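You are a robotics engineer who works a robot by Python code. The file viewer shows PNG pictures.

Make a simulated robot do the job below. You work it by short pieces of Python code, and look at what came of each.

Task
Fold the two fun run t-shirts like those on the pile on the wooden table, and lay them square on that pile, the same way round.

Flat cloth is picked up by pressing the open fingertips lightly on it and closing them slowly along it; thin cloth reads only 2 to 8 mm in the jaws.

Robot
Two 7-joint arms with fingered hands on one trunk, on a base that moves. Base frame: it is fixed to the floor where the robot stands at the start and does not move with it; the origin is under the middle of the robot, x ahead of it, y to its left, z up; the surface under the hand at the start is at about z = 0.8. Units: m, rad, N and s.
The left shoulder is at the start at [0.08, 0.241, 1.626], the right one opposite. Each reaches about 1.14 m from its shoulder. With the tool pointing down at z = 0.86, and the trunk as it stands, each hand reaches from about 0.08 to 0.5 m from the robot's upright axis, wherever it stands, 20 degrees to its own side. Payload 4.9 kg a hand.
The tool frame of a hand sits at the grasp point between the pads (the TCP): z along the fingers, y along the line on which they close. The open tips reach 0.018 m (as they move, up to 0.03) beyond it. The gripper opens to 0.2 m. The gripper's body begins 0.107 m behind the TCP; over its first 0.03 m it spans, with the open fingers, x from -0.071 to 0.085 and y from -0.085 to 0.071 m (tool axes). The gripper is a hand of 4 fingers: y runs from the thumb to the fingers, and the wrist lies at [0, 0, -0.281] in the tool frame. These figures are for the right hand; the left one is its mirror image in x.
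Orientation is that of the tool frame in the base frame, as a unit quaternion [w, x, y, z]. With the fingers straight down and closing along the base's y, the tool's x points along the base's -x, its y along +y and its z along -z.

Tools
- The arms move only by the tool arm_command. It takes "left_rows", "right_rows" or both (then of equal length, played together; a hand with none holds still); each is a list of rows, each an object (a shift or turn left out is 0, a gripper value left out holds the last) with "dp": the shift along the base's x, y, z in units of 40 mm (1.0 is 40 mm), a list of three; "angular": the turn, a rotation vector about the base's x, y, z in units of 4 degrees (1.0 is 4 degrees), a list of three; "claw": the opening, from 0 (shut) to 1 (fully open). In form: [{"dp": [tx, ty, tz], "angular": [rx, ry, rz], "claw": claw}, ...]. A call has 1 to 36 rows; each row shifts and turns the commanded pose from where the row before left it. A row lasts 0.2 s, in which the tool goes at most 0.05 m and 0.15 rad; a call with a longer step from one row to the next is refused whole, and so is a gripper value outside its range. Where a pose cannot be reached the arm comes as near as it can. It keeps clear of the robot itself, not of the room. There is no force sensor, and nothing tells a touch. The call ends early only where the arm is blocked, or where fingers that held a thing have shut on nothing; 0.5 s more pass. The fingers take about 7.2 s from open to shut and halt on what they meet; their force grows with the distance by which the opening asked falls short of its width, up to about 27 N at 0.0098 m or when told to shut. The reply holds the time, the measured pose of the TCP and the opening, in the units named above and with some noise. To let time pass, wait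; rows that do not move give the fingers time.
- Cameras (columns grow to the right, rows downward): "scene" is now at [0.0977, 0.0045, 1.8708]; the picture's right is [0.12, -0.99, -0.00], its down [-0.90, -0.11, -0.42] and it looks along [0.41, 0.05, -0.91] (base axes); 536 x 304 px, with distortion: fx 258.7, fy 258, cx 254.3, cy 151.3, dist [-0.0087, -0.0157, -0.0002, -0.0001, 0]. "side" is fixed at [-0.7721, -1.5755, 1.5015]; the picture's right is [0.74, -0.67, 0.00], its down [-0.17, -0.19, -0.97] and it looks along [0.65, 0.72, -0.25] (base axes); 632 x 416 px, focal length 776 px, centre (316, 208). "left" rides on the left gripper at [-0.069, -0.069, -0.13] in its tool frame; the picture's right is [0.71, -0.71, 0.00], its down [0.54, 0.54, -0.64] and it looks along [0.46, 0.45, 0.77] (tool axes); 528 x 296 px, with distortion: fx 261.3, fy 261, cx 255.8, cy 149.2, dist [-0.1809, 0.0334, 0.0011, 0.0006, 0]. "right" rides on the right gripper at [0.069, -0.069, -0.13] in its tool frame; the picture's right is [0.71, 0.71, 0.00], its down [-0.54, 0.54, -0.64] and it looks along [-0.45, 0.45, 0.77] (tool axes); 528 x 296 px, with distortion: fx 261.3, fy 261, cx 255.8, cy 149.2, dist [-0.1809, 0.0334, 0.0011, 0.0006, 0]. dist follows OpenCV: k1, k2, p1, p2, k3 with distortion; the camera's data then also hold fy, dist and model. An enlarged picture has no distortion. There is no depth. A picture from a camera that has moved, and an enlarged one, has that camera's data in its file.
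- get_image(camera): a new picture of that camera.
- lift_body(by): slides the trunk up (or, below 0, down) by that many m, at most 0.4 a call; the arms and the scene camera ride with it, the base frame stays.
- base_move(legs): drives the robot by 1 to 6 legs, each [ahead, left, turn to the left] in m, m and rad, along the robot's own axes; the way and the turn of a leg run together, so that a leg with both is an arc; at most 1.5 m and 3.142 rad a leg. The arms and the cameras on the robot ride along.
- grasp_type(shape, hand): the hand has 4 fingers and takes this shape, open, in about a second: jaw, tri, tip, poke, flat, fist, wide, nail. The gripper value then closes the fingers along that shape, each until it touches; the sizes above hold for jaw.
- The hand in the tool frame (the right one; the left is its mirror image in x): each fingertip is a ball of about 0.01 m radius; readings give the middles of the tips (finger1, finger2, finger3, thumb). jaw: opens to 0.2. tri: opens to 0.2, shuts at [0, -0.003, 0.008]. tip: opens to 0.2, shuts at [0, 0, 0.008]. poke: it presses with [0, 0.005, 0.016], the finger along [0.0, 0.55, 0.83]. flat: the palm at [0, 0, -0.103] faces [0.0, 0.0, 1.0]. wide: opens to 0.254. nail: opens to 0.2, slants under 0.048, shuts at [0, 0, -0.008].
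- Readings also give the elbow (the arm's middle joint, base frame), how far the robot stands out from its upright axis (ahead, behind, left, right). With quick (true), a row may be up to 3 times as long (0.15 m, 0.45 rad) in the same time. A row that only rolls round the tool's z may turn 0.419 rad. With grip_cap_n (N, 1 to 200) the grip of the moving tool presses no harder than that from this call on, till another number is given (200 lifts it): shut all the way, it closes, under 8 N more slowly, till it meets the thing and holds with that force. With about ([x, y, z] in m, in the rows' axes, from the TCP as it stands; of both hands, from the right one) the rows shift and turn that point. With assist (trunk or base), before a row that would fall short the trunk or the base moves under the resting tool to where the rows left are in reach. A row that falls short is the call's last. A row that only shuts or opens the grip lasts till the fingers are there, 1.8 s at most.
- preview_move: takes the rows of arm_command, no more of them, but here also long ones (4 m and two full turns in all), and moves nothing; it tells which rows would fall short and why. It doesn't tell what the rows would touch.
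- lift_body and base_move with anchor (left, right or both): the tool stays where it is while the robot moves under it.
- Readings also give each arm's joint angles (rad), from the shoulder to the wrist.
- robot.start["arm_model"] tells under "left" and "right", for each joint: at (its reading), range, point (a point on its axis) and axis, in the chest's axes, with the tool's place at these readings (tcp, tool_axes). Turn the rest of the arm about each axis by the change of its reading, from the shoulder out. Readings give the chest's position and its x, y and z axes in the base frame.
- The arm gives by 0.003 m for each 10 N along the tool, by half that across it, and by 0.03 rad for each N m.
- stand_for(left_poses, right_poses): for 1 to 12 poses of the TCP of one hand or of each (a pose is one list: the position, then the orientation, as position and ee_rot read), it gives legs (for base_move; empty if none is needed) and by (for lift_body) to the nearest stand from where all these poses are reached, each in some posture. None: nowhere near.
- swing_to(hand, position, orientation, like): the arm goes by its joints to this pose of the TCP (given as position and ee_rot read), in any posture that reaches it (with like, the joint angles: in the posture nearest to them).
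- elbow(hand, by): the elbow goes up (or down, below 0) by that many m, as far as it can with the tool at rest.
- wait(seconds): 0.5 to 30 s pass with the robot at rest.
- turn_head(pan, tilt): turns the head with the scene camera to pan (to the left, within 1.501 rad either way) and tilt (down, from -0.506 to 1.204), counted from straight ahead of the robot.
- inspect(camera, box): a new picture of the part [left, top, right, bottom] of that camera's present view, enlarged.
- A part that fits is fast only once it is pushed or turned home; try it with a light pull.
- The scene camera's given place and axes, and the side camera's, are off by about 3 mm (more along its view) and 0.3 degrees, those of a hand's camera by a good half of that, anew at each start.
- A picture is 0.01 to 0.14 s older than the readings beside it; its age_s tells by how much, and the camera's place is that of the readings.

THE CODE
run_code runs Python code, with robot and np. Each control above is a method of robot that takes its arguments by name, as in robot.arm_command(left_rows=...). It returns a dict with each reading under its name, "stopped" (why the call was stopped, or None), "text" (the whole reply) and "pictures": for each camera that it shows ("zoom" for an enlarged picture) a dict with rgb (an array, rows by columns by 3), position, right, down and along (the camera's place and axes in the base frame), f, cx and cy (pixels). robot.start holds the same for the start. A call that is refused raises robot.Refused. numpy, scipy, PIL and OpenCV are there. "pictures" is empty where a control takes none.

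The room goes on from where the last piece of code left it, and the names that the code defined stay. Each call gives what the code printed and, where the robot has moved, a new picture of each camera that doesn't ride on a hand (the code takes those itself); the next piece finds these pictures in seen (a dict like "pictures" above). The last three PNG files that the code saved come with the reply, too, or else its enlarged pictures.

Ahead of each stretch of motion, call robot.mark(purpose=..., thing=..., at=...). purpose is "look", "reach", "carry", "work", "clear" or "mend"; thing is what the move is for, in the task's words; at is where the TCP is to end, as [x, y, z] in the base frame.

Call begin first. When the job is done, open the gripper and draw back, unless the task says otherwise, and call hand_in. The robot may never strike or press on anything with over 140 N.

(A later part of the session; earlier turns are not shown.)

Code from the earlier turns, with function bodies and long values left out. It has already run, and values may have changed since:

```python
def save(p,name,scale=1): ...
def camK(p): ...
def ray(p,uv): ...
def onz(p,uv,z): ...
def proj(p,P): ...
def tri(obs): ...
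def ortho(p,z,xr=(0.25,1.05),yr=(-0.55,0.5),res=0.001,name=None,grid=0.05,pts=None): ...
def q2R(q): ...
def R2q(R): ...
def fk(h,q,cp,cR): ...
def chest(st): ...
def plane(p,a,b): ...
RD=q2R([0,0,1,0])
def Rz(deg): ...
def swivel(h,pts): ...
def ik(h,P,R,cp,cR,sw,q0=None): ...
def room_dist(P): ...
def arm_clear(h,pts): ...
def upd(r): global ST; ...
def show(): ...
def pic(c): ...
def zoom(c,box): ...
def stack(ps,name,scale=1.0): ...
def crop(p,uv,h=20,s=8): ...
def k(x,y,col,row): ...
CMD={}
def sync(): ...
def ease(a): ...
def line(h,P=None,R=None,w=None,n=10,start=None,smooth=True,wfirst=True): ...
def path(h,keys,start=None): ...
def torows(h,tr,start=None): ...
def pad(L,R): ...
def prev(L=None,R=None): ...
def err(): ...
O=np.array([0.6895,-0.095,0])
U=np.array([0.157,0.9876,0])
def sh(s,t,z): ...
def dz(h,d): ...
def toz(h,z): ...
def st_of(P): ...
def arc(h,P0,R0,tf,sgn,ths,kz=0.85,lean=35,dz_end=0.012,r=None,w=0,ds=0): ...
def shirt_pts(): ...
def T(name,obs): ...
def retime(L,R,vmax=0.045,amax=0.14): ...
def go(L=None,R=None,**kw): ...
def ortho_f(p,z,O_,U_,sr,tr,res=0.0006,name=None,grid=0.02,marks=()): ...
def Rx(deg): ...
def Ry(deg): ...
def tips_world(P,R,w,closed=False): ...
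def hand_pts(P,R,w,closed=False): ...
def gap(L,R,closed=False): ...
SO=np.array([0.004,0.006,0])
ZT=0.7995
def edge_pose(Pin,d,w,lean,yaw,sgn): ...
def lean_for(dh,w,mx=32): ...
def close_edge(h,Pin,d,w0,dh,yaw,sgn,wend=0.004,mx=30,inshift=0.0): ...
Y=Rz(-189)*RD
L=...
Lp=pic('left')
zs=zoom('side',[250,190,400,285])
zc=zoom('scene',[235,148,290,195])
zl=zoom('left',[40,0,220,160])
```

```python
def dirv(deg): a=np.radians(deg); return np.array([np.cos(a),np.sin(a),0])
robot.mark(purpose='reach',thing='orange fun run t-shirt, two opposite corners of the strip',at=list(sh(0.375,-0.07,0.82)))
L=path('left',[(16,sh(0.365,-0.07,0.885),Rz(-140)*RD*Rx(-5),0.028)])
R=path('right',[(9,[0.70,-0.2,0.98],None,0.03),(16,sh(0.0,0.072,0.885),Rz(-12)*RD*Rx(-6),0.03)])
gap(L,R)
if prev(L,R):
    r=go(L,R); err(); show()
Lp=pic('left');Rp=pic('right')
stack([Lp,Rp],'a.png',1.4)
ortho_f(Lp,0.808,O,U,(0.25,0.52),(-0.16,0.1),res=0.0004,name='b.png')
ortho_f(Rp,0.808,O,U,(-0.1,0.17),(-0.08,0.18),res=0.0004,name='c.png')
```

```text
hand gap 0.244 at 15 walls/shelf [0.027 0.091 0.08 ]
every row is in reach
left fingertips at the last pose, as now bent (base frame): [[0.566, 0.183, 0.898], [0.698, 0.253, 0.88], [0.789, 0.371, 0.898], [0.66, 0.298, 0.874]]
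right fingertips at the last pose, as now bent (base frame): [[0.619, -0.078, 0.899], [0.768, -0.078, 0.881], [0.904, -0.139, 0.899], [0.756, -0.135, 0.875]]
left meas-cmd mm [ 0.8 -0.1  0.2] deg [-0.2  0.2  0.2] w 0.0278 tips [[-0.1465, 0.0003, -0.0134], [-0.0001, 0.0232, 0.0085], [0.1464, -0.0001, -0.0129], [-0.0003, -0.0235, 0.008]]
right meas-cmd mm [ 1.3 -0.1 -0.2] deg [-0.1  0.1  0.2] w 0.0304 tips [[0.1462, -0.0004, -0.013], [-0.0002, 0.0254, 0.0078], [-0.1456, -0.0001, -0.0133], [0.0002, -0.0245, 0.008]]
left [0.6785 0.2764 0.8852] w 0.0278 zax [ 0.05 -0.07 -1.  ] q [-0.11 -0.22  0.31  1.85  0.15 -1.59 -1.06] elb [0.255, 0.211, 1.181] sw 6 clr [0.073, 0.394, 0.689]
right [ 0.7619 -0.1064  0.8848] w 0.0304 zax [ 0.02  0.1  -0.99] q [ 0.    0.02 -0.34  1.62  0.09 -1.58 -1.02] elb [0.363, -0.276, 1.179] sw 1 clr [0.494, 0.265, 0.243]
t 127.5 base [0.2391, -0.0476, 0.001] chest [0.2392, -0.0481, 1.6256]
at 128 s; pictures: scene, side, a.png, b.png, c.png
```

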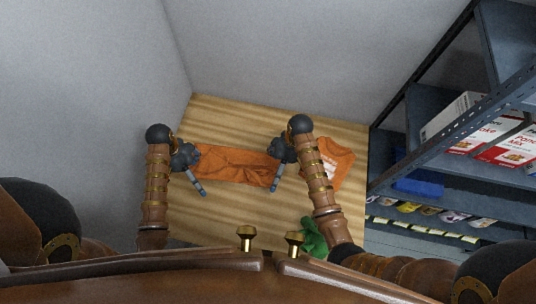

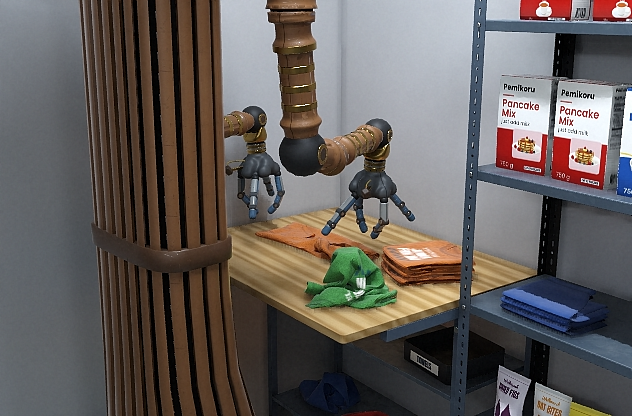

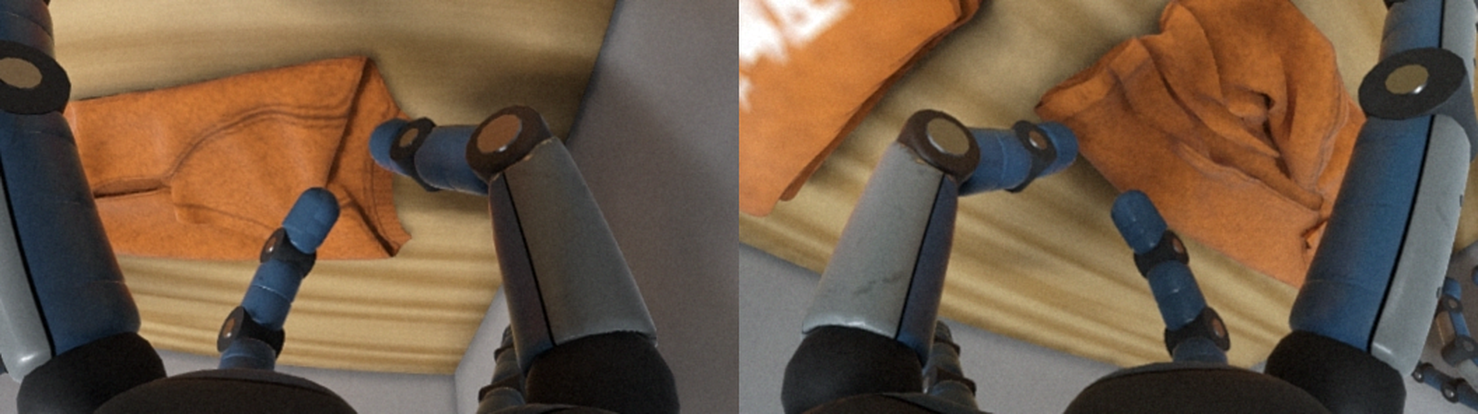

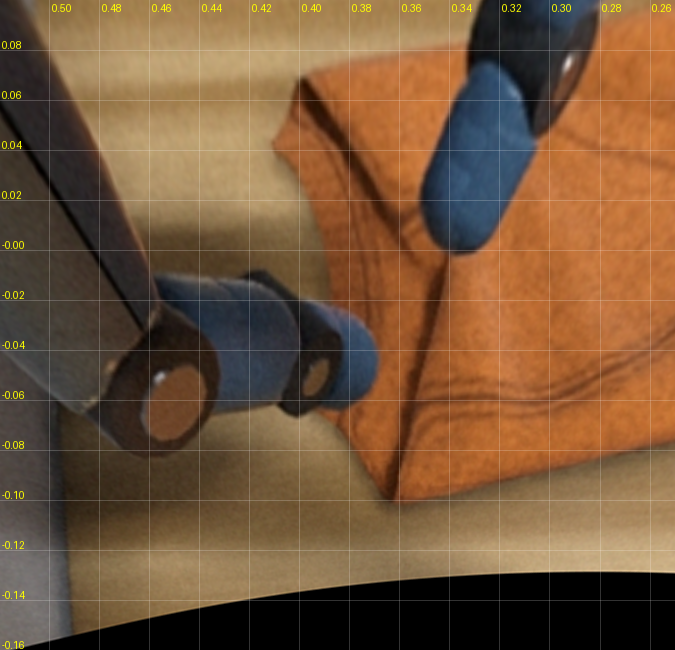

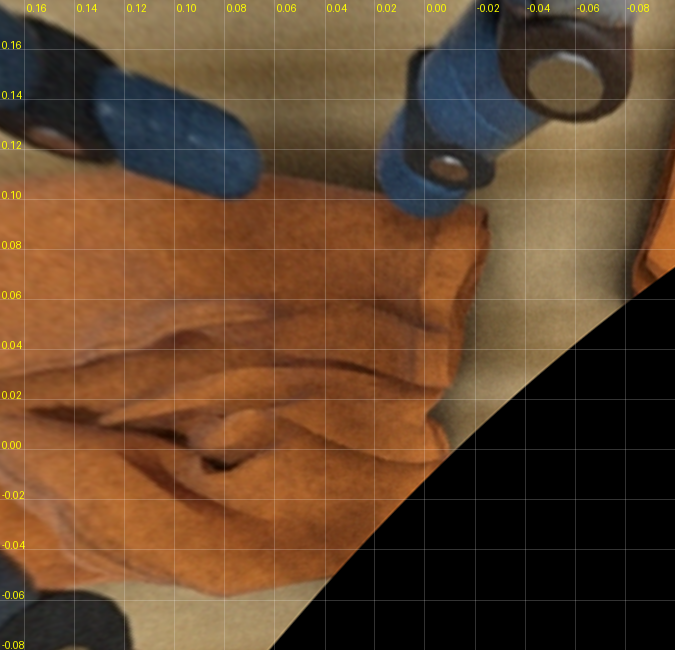

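```python
dL=dirv(140); dR=dirv(-72)
PinL=sh(0.365,-0.10,ZT+0.01+0.005-0.001)-0.038*dL
PinR=sh(-0.024,0.085,ZT+0.01+0.007-0.001)-0.040*dR
PL,RL=edge_pose(PinL,dL,0.028,lean_for(0.005,0.028),-130,-1)
PR,RR=edge_pose(PinR,dR,0.03,lean_for(0.007,0.03),18,-1)
print(tips_world(PL,RL,0.028).round(4),tips_world(PR,RR,0.03).round(4))
L=path('left',[(5,PL+[0,0,0.025],RL,0.028),(10,PL,RL,0.028),(11,PL,RL,0.028)])
R=path('right',[(5,PR+[0,0,0.03],RR,0.03),(10,PR,RR,0.03),(11,PR,RR,0.03)])
gap(L,R)
r=go(L,R); err()
A=[zoom('left',[130,20,400,200]),zoom('right',[130,20,400,200])]
r=go(close_edge('left',PinL,dL,0.028,0.005,-130,-1),close_edge('right',PinR,dR,0.03,0.007,18,-1)); err()
stack(A+[zoom('left',[130,20,400,200]),zoom('right',[130,20,400,200])],'a.png',1.3)
zs=zoom('side',[240,190,400,285]);save(zs,'b.png',1.6)
```

```text
[[0.751  0.3853 0.8319]
 [0.5633 0.1617 0.8319]
 [0.6772 0.2567 0.8135]
 [0.6406 0.2874 0.8085]] [[ 0.627  -0.1655  0.8328]
 [ 0.9047 -0.0752  0.8328]
 [ 0.7573 -0.094   0.8155]
 [ 0.7726 -0.1411  0.8085]]
hand gap 0.249 at 0 walls/shelf [0.016 0.148 0.289]
left meas-cmd mm [ 1.1 -0.2  1.8] deg [0.4 0.1 0.1] w 0.0282 tips [[-0.1465, 0.0003, -0.0134], [-0.0001, 0.0232, 0.0085], [0.1464, -0.0001, -0.0129], [0.0001, -0.0236, 0.0076]]
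right meas-cmd mm [ 1.4 -1.3  2.4] deg [-0.3 -0.  -0.2] w 0.0304 tips [[0.1462, -0.0004, -0.013], [-0.0002, 0.0254, 0.0078], [-0.1456, -0.0001, -0.0133], [0.0002, -0.0245, 0.008]]
left meas-cmd mm [ 1.3 -0.4  3.1] deg [-0.  -0.2 -0. ] w 0.0 tips [[-0.1361, 0.0004, -0.0049], [-0.0004, 0.0101, 0.0116], [0.1361, 0.0, -0.0045], [-0.0003, -0.0086, 0.0102]]
right meas-cmd mm [ 2.3 -1.4  2.4] deg [ 0.2 -0.2 -0.2] w 0.0 tips [[0.1347, 0.0001, -0.0035], [-0.0002, 0.0125, 0.0114], [-0.1343, 0.0001, -0.0039], [0.0, -0.0079, 0.0087]]
at 132 s; pictures: scene, side, a.png, b.png
```

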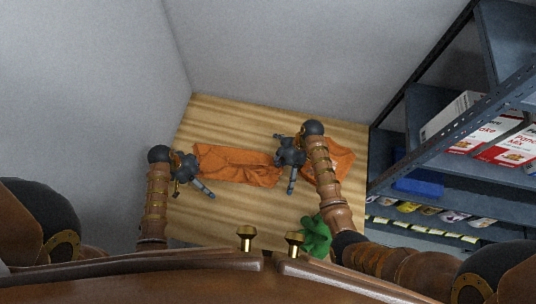

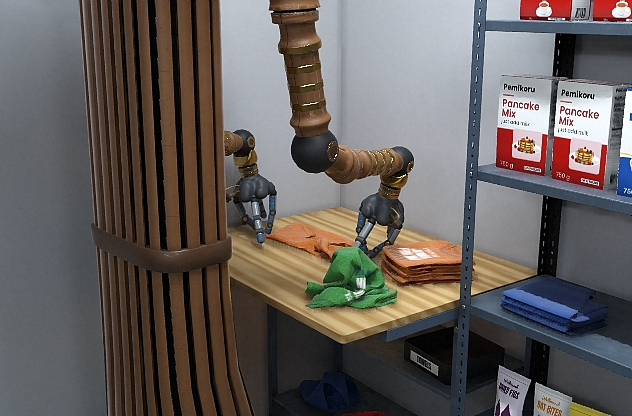

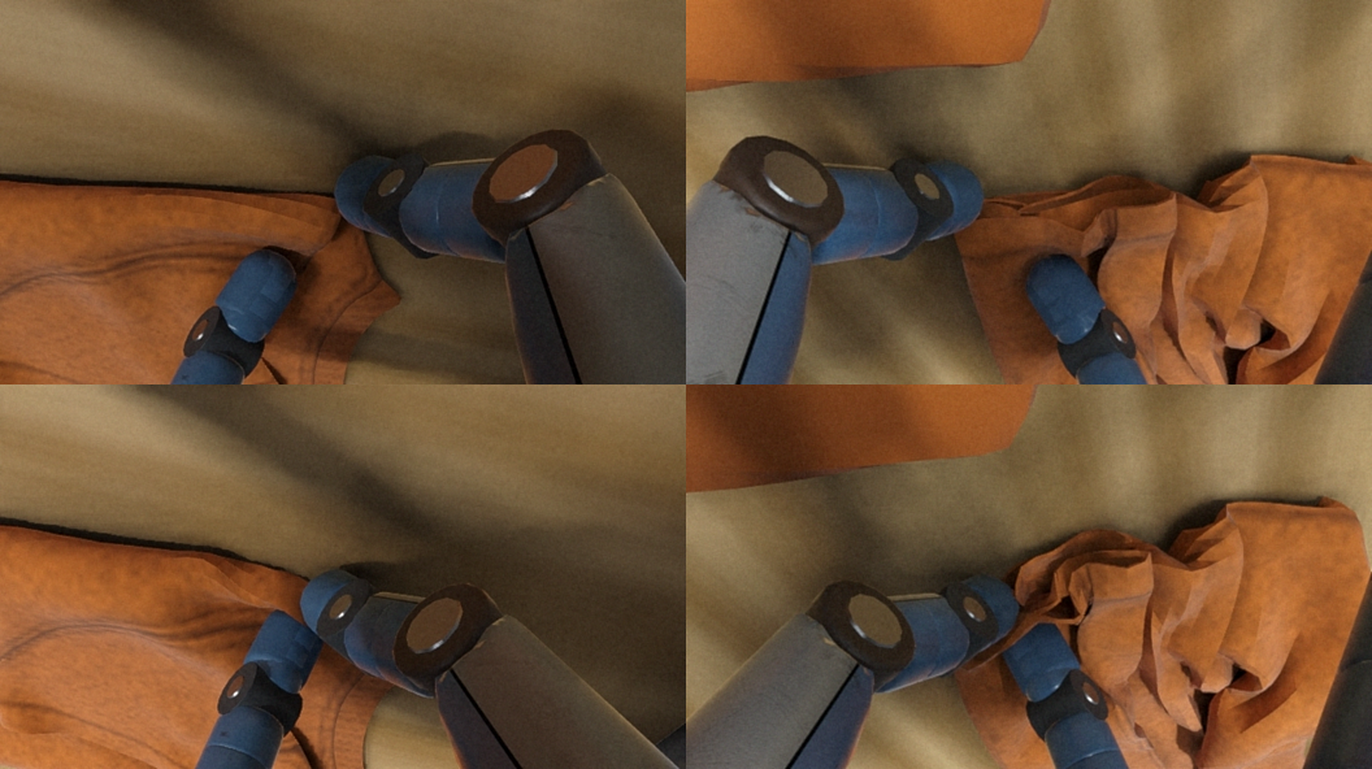

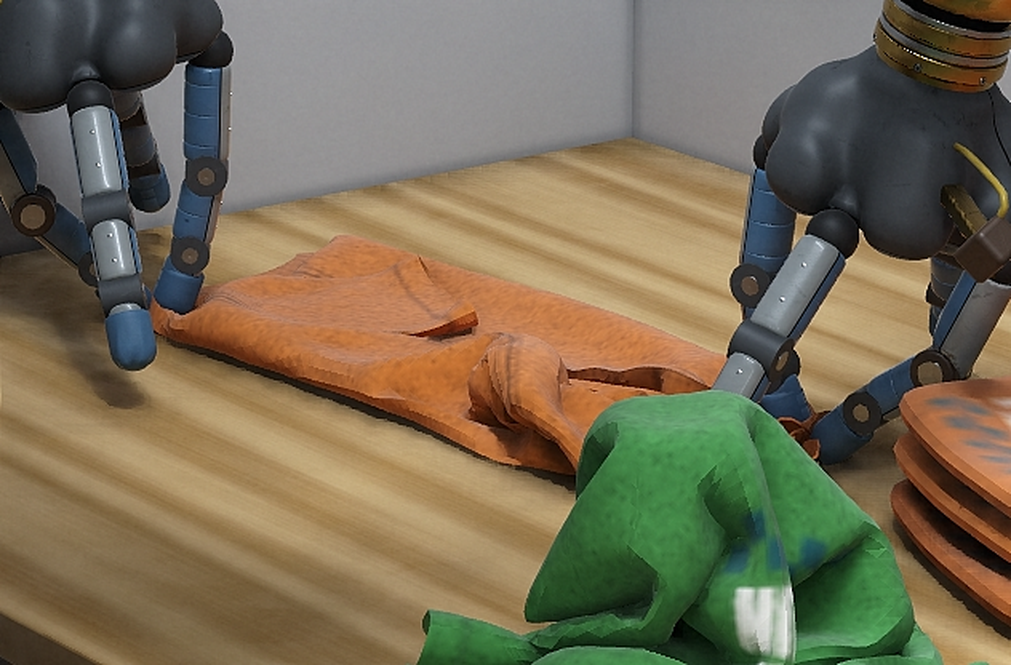

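```python
C0=sh(0.19,0.008,0); C1=np.array([0.665,0.07,0]); TH=84
G={h:list(CMD[h]) for h in CMD}
def drag(h,a,lift=0.014):
    P0,R0,_=G[h]; Q=Rz(TH*a)
    rel=P0-C0; return [C0+(C1-C0)*a+Q.apply(rel)+[0,0,lift],Q*R0,0]
robot.mark(purpose='work',thing='orange fun run t-shirt, turn the strip toward me',at=list(drag('left',1)[0]))
aa=[0,0,0.01,0.04,0.08,0.12,0.16,0.19,0.2]; lf=[0.006,0.012]+[0.014]*7
full=np.linspace(0,1,20)
prev([drag('left',a) for a in full],[drag('right',a) for a in full]); gap([drag('left',a) for a in full],[drag('right',a) for a in full],True)
r=go([drag('left',a,l) for a,l in zip(aa,lf)],[drag('right',a,l) for a,l in zip(aa,lf)]); err()
stack([zoom('left',[130,20,400,200]),zoom('right',[130,20,400,200])],'a.png',1.3)
zs=zoom('side',[230,190,400,285]);save(zs,'b.png',1.6)
save(zoom('scene',[170,115,330,215]),'c.png',1.8)
```

```text
right hand would fall short: row 15, 16, 17, 18, 19, 20 (row 15: the arm is stretched; short by 0.011 m and 0.07 rad; the last pose is in reach with the trunk moved by -0.1 m; with assist the robot looks for a place from which the rows are in reach)
left fingertips at the last pose, as now bent (base frame): [[0.58, -0.071, 0.838], [0.495, 0.036, 0.823], [0.391, 0.125, 0.838], [0.482, 0.024, 0.821]]
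right fingertips at the last pose, as now bent (base frame): [[0.896, -0.048, 0.839], [0.853, 0.079, 0.828], [0.841, 0.214, 0.838], [0.872, 0.083, 0.824]]
hand gap 0.295 at 11 walls/shelf [0.05  0.111 0.287]
left meas-cmd mm [ 0.8 -0.6 -0.1] deg [-0.3 -0.1  0. ] w 0.0 tips [[-0.1149, 0.0, 0.0057], [-0.0004, 0.0101, 0.0116], [0.1156, -0.0001, 0.0065], [-0.0003, -0.0086, 0.0102]]
right meas-cmd mm [ 0.9 -1.1  0.9] deg [-0.   0.2 -0.1] w 0.0 tips [[0.1146, 0.0002, 0.0057], [-0.001, 0.0121, 0.0108], [-0.1151, -0.0003, 0.006], [-0.0002, -0.0063, 0.0087]]
at 137 s; pictures: scene, side, a.png, b.png, c.png
```

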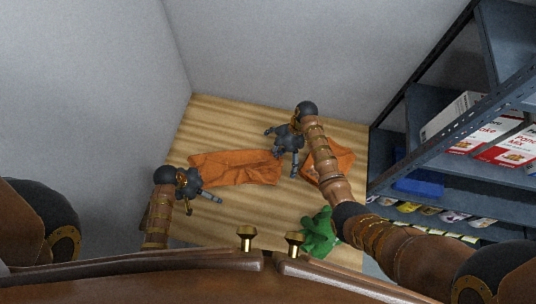

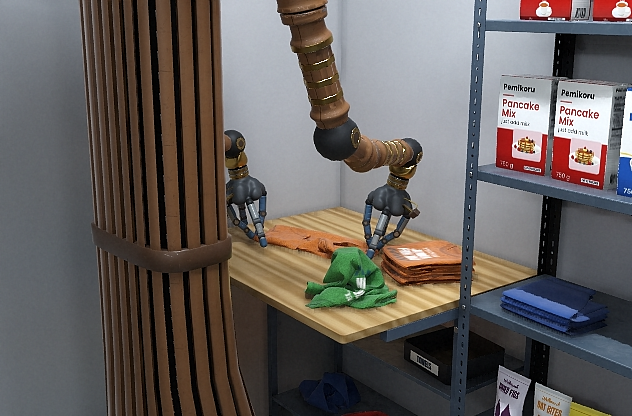

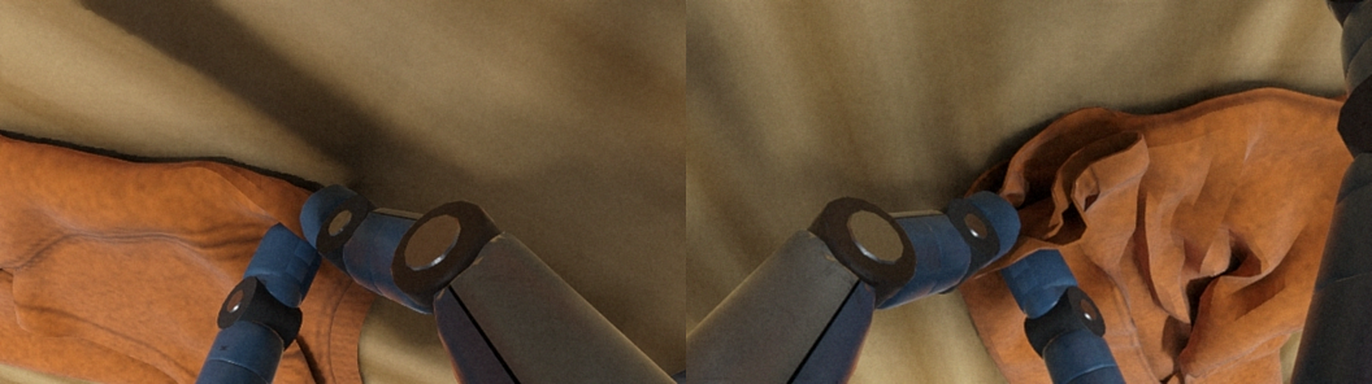

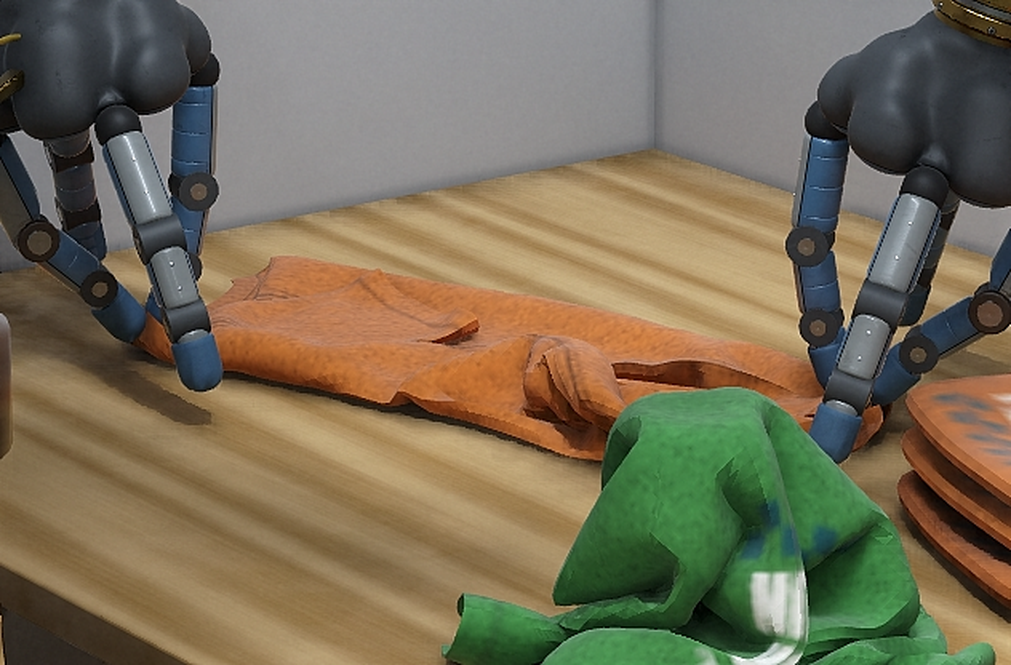

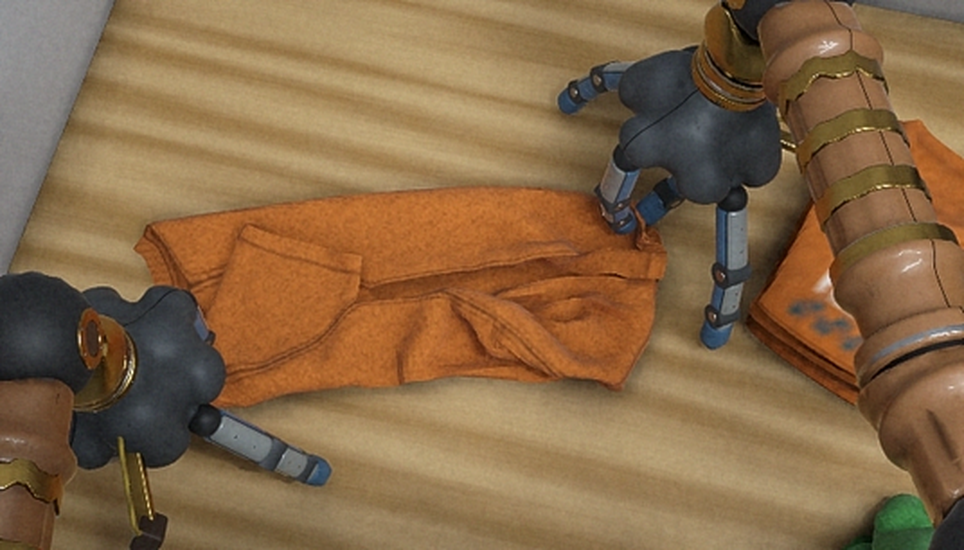

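```python
def drag2(h,a):
    P,Rr,w=drag(h,a); b=np.clip((a-0.2)/0.5,0,1)
    cen=C0+(C1-C0)*a; rad=P-cen; rad[2]=0; rad/=np.linalg.norm(rad)
    P=P+rad*0.004*b
    if h=='right': Rr=Rr*Rx(17*ease(b))
    return [P,Rr,0]
aa=0.2+0.8*np.array([ease(x) for x in np.linspace(0,1,25)[1:]])
L=[drag2('left',a) for a in aa]; R=[drag2('right',a) for a in aa]
if prev(L,R):
    r=go(L,R); err(); show()
stack([pic('left'),pic('right')],'a.png',1.3)
zs=zoom('side',[230,190,400,285]);save(zs,'b.png',1.6)
save(zoom('scene',[170,105,330,245]),'c.png',1.8)
```

```text
every row is in reach
left fingertips at the last pose, as now bent (base frame): [[0.563, -0.055, 0.827], [0.491, 0.035, 0.823], [0.403, 0.11, 0.827], [0.478, 0.023, 0.821]]
right fingertips at the last pose, as now bent (base frame): [[0.895, -0.03, 0.829], [0.859, 0.081, 0.824], [0.848, 0.195, 0.829], [0.878, 0.084, 0.827]]
left meas-cmd mm [ 0.8 -0.6  0.3] deg [ 0.1 -0.2 -0.2] w 0.0 tips [[-0.1149, 0.0, 0.0057], [-0.0019, 0.0104, 0.0119], [0.1156, -0.0001, 0.0065], [-0.0005, -0.0065, 0.01]]
right meas-cmd mm [ 1.6 -0.4  0.8] deg [-0.2  0.   0. ] w 0.0 tips [[0.1146, 0.0002, 0.0057], [-0.005, 0.0126, 0.0107], [-0.1151, -0.0003, 0.006], [0.0004, -0.006, 0.0078]]
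left [0.4826 0.0267 0.8331] w 0.0 zax [ 0.15  0.15 -0.98] q [-0.18 -0.56 -0.42  1.89 -0.44 -1.34  1.39] elb [0.11, 0.211, 1.226] sw -31 clr [0.179, 0.59, 0.472]
right [0.8716 0.0833 0.8345] w 0.0 zax [ 0. -0. -1.] q [-0.35  0.64 -0.62  0.69  0.37 -1.24 -2.6 ] elb [0.582, -0.166, 1.285] sw 26 clr [0.266, 0.168, 0.258]
t 143.9 base [0.2391, -0.0476, 0.001] chest [0.2392, -0.0476, 1.6251]
at 144 s; pictures: scene, side, a.png, b.png, c.png
```

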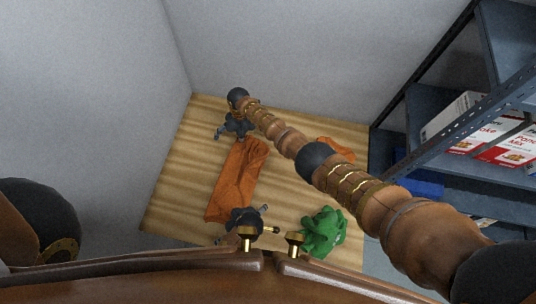

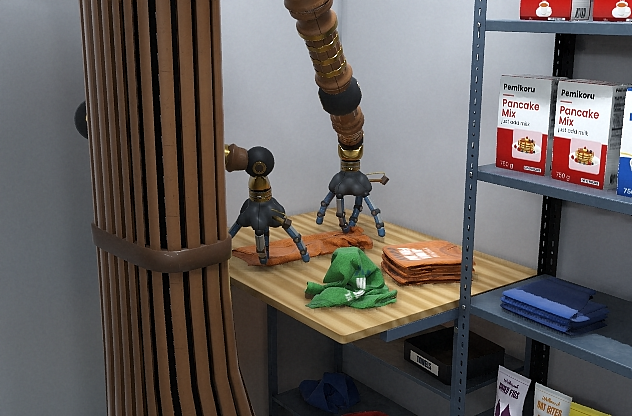

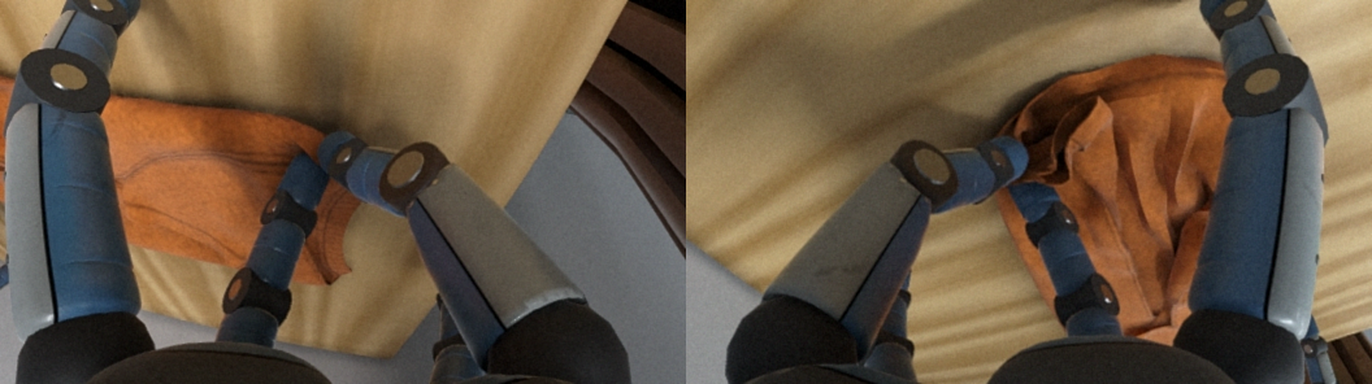

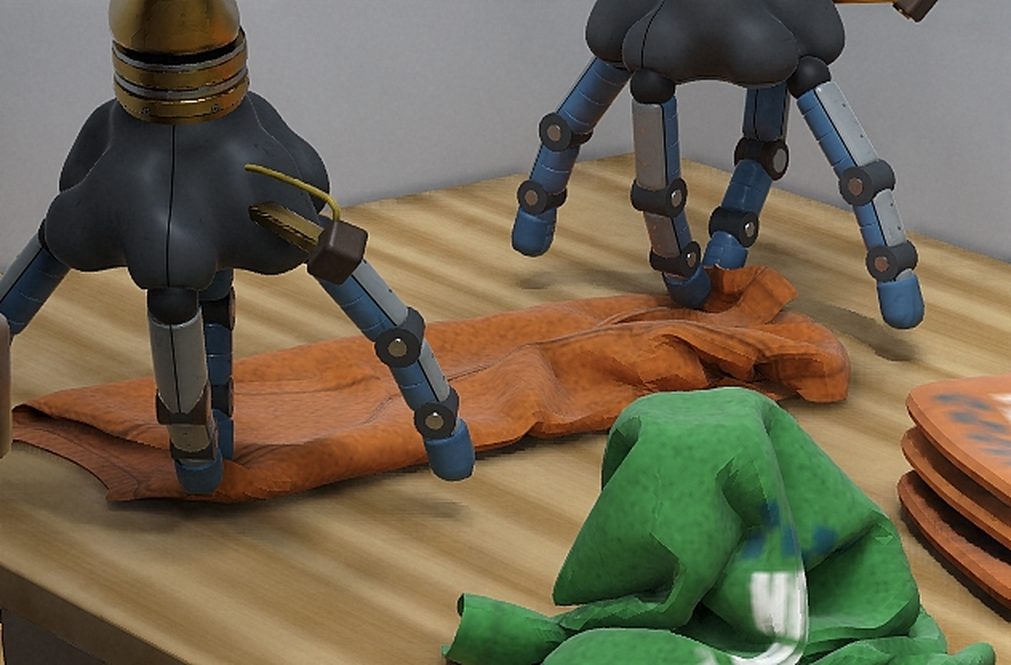

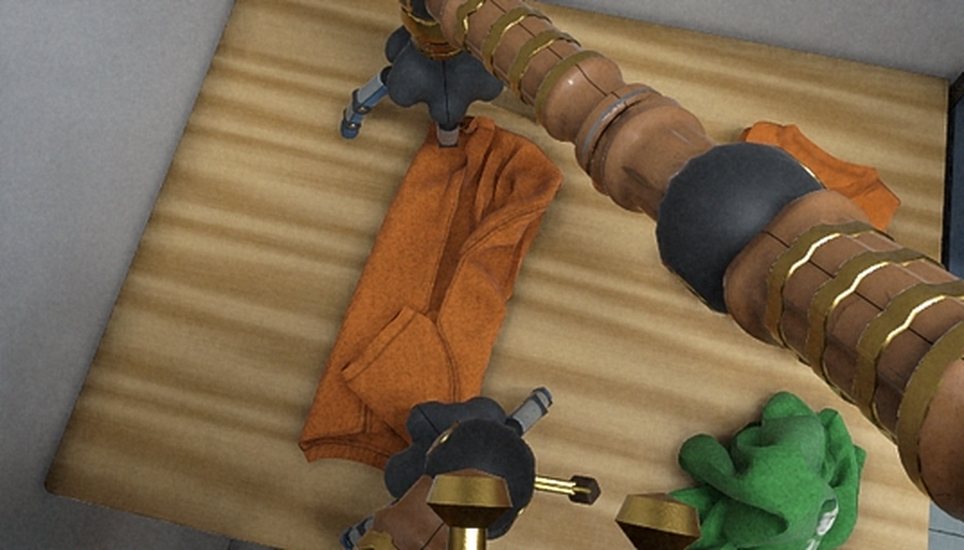

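```python
X=np.array([1.,0,0]); Yv=np.array([0,1.,0])
def top(p,z=0.806,xr=(0.35,1.1),yr=(-0.35,0.45),res=0.0008,name='c.png',pts=None,scene=True,grid=0.05):
    q=dict(p)
    if scene: q['position']=np.array(p['position'])-SO
    return ortho(q,z,xr,yr,res,name,grid,pts)
top(zoom('scene',[170,105,330,245]),0.815,xr=(0.38,0.95),yr=(-0.12,0.3),res=0.0006,name='c.png',grid=0.02)
```

```text
at 144 s; pictures: c.png
```

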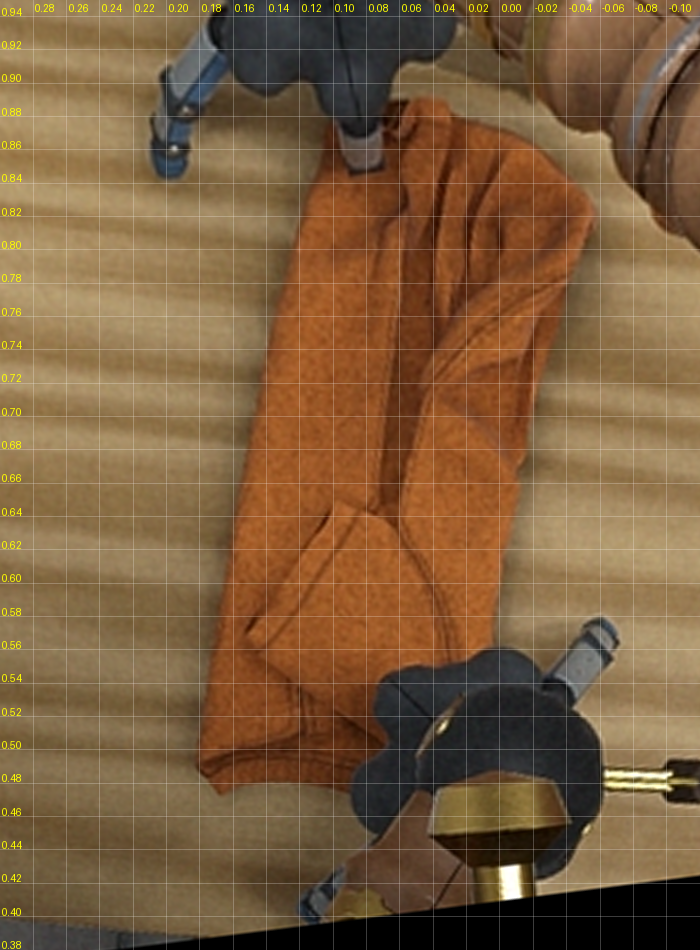

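```python
robot.mark(purpose='mend',thing='orange fun run t-shirt, take it by the sleeves to shake it out',at=[0.563,0.115,0.828])
L=path('left',[(6,CMD['left'][0]+[0,0,0.002],None,0.034),(10,[0.48,0.05,0.89],Rz(-40)*RD*Rx(-8),0.034),(20,[0.55,0.31,0.95],RD,0.034)])
R=path('right',[(6,CMD['right'][0]+[0,0,0.002],None,0.034),(10,[0.86,0.08,0.89],Rz(90)*RD,0.034),(21,[0.64,0.09,0.90],Rz(0)*RD,0.034),(25,[0.563,0.115,0.865],Rz(-20)*RD,0.034),(30,[0.563,0.115,0.828],None,0.034),(31,None,None,0.034)])
gap(L,R)
if prev(L,R):
    r=go(L,R); err(); show()
stack([pic('left'),pic('right')],'a.png',1.3)
zs=zoom('side',[230,190,400,285]);save(zs,'b.png',1.6)
```

```text
hand gap 0.084 at 14 walls/shelf [0.054 0.152 0.397]
every row is in reach
left fingertips at the last pose, as now bent (base frame): [[0.666, 0.31, 0.944], [0.553, 0.32, 0.938], [0.436, 0.309, 0.944], [0.551, 0.303, 0.94]]
right fingertips at the last pose, as now bent (base frame): [[0.456, 0.153, 0.823], [0.573, 0.123, 0.818], [0.672, 0.074, 0.823], [0.562, 0.108, 0.821]]
left meas-cmd mm [ 0.8 -0.5  0.2] deg [-0.   0.3 -0.2] w 0.0349 tips [[-0.1463, -0.0002, -0.0136], [-0.0004, 0.0267, 0.0075], [0.146, 0.0003, -0.0124], [-0.0001, -0.0272, 0.0075]]
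right meas-cmd mm [ 0.9 -0.9  1.2] deg [-0.2 -0.1 -0.1] w 0.0349 tips [[0.1465, -0.0005, -0.013], [0.0002, 0.0278, 0.0079], [-0.1449, -0.0005, -0.0126], [0.0007, -0.0265, 0.0086]]
left [0.5508 0.3095 0.9502] w 0.0349 zax [-0.01  0.   -1.  ] q [ 0.21 -0.44  0.16  2.17  0.06 -1.74  1.22] elb [0.162, 0.165, 1.204] sw 6 clr [0.069, 0.507, 0.691]
right [0.5639 0.1141 0.8292] w 0.0349 zax [ 0. -0. -1.] q [-0.53  0.06 -0.52  1.45  0.02 -1.5  -0.17] elb [0.359, -0.241, 1.182] sw 3 clr [0.261, 0.478, 0.332]
t 151.5 base [0.2391, -0.0476, 0.001] chest [0.2376, -0.0472, 1.6259]
at 151 s; pictures: scene, side, a.png, b.png
```

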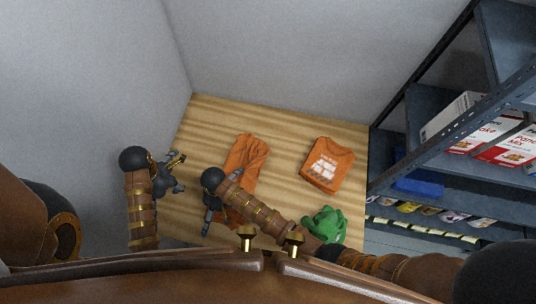

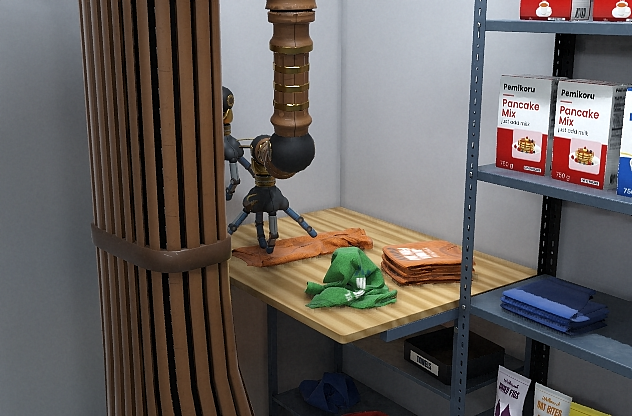

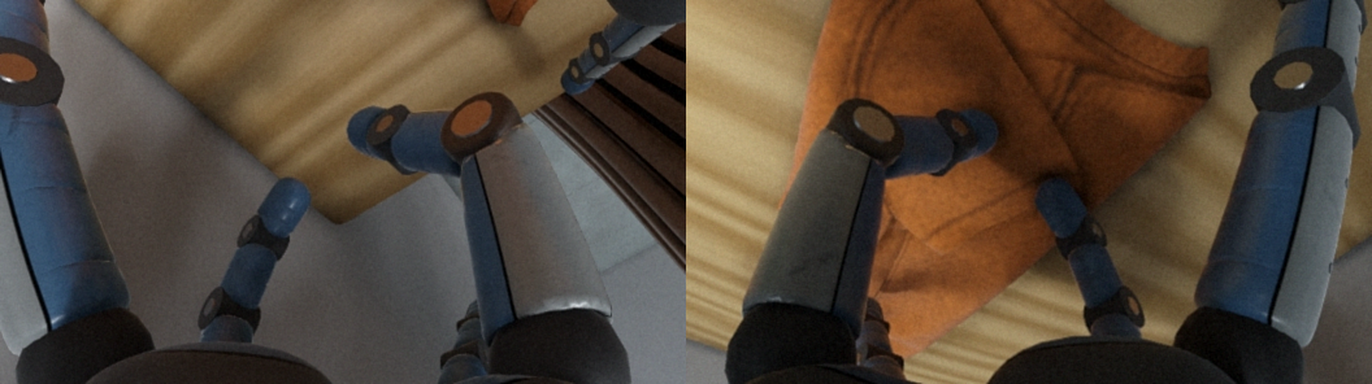

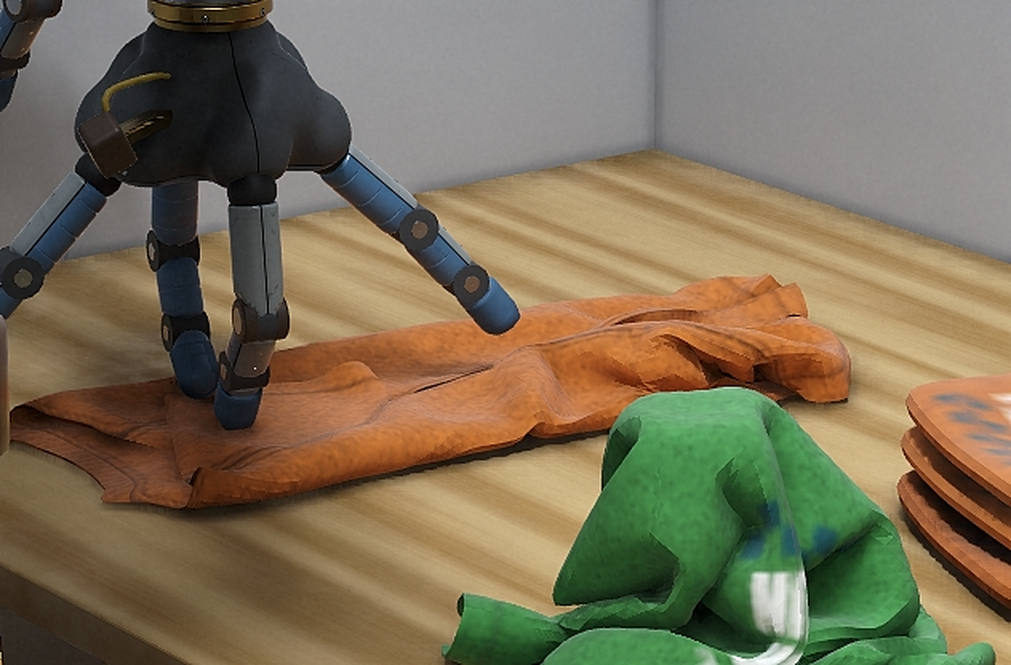

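```python
c=dirv(70)
R=line('right',toz('right',0.826),w=0.034,n=2)
R+=line('right',R[-1][0]-0.012*c,w=0,n=7,smooth=False,start=R[-1]); R+=[R[-1]]*2
r=go(None,R); err()
A=zoom('right',[130,20,400,200])
R=path('right',[(4,[0.556,0.09,0.865],None,0),(9,[0.548,0.0,0.91],Rz(-12)*RD,0),(15,[0.535,-0.115,0.895],Rz(-5)*RD,0)])
r=go(None,R); err()
stack([A,pic('right')],'a.png',1.3)
zs=zoom('side',[230,190,400,285]);save(zs,'b.png',1.6)
top(zoom('scene',[170,105,330,245]),0.81,xr=(0.38,0.95),yr=(-0.2,0.3),res=0.0006,name='c.png',grid=0.02)
```

```text
left meas-cmd mm [ 0.8 -0.4  0.1] deg [-0.   0.5 -0.2] w 0.0349 tips [[-0.1463, -0.0002, -0.0136], [-0.0004, 0.0267, 0.0075], [0.146, 0.0003, -0.0124], [-0.0001, -0.0272, 0.0075]]
right meas-cmd mm [ 1.6 -0.3  2.1] deg [-0.2 -0.2 -0.1] w 0.0 tips [[0.1285, 0.0003, -0.0003], [0.0002, 0.0073, 0.0118], [-0.1343, 0.0004, -0.0031], [-0.0001, -0.0108, 0.0119]]
left meas-cmd mm [ 0.7 -1.1  0.4] deg [ 0.1  0.3 -0.2] w 0.0349 tips [[-0.1463, -0.0002, -0.0136], [-0.0004, 0.0267, 0.0075], [0.146, 0.0003, -0.0124], [-0.0001, -0.0272, 0.0075]]
right meas-cmd mm [ 0.3 -0.6  1.1] deg [-0.1 -0.1  0.2] w 0.0 tips [[0.1257, -0.0005, 0.0028], [0.0002, 0.0073, 0.0118], [-0.1158, 0.0004, 0.0062], [-0.0005, -0.0098, 0.0115]]
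at 159 s; pictures: scene, side, a.png, b.png, c.png
```

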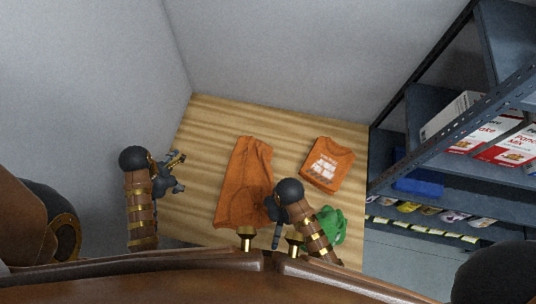

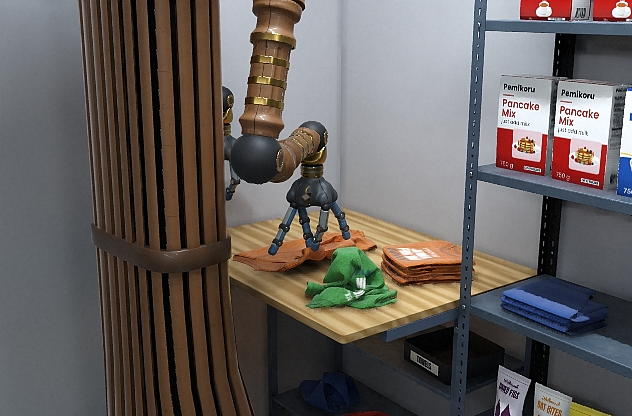

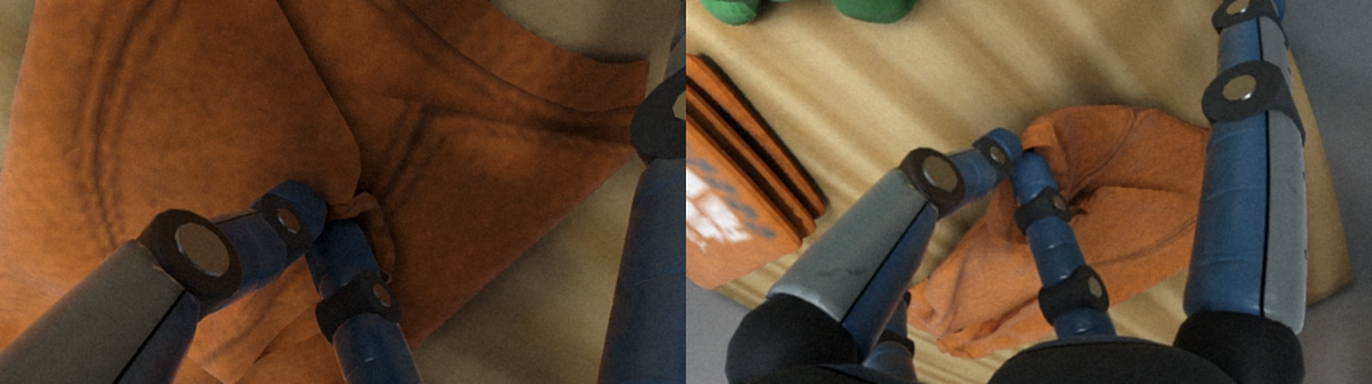

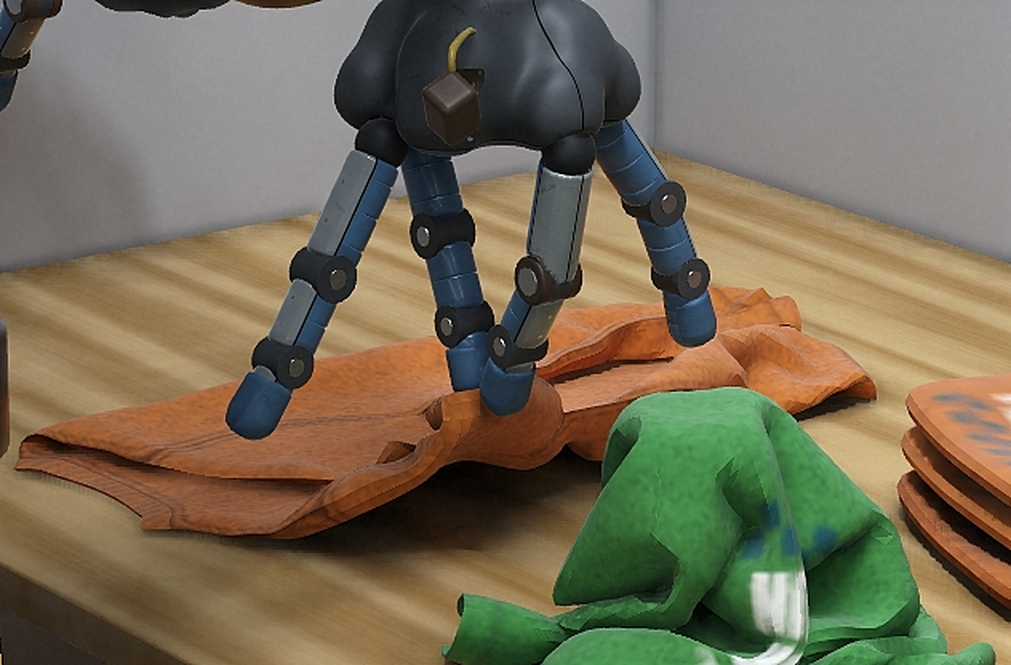

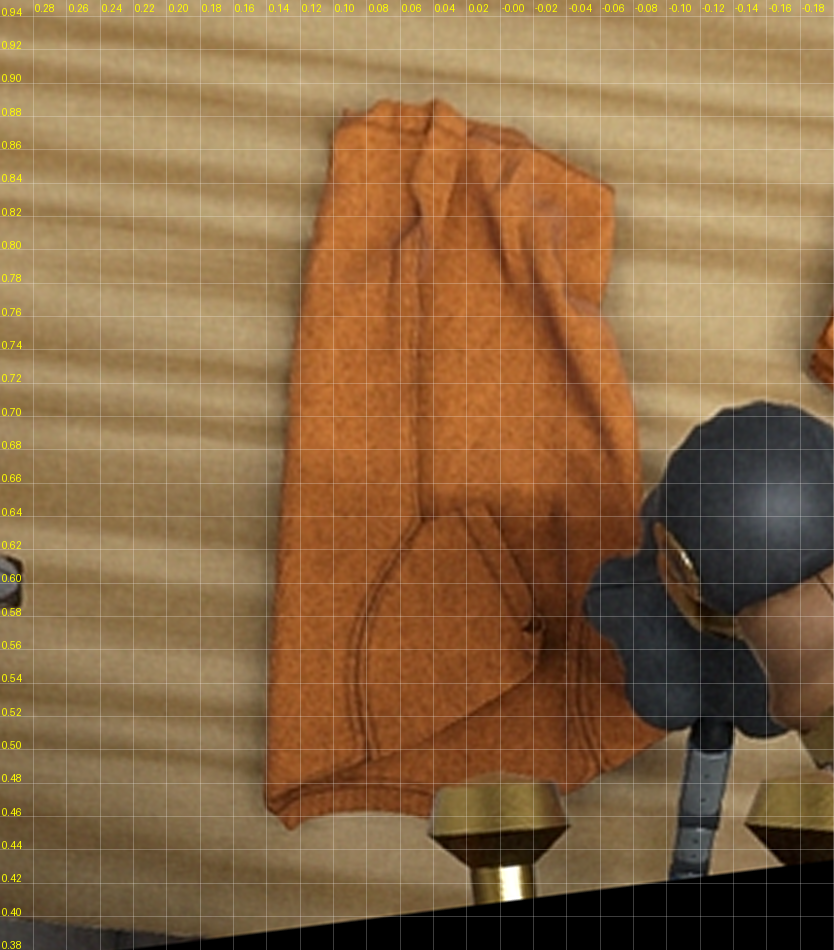

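```python
PL=np.array([0.552,0.022,0.8225])
L=path('left',[(9,PL+[0,0.03,0.055],Rz(10)*RD,0.042),(12,PL+[0,0,0.025],None,0.042),(16,PL,None,0.042),(17,PL,None,0.042)])
R=path('right',[(8,[0.535,-0.118,0.89],Rz(-5)*RD*Rx(-25),0)])
gap(L,R)
if prev(L,R):
    r=go(L,R); err()
    A=pic('left')
    L=line('left',CMD['left'][0]+0.012*dirv(100),w=0,n=8,smooth=False); L+=[L[-1]]*2
    r=go(L); err()
stack([A,zoom('left',[130,20,400,200]),zoom('right',[130,20,400,200])],'a.png',1.3)
zs=zoom('side',[230,190,400,285]);save(zs,'b.png',1.6)
```

```text
hand gap 0.059 at 14 walls/shelf [0.061 0.375 0.291]
every row is in reach
left fingertips at the last pose, as now bent (base frame): [[0.696, 0.047, 0.835], [0.548, 0.048, 0.815], [0.409, -0.004, 0.836], [0.557, -0.005, 0.815]]
right fingertips at the last pose, as now bent (base frame): [[0.411, -0.107, 0.889], [0.537, -0.107, 0.884], [0.652, -0.126, 0.886], [0.536, -0.123, 0.876]]
left meas-cmd mm [ 0.7 -0.6  0.6] deg [ 0.2  0.4 -0.2] w 0.0426 tips [[-0.1463, -0.0002, -0.0136], [-0.0001, 0.031, 0.0081], [0.146, 0.0003, -0.0124], [0.0, -0.0309, 0.0085]]
right meas-cmd mm [ 1.  -1.4  1.2] deg [-0.   0.3  0. ] w 0.0 tips [[0.126, -0.0003, 0.0026], [-0.0005, 0.0088, 0.012], [-0.1158, 0.0004, 0.0062], [-0.0005, -0.0098, 0.0115]]
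left meas-cmd mm [0.3 0.1 1.9] deg [0.2 0.2 0.3] w 0.0 tips [[-0.1381, 0.0002, -0.007], [0.0002, 0.007, 0.0113], [0.1398, -0.0002, -0.0079], [0.0005, -0.0112, 0.0099]]
right meas-cmd mm [ 1.  -0.9  0.9] deg [-0.   0.3  0. ] w 0.0 tips [[0.126, -0.0003, 0.0026], [-0.0005, 0.0088, 0.012], [-0.1158, 0.0004, 0.0062], [-0.0005, -0.0098, 0.0115]]
at 170 s; pictures: scene, side, a.png, b.png
```

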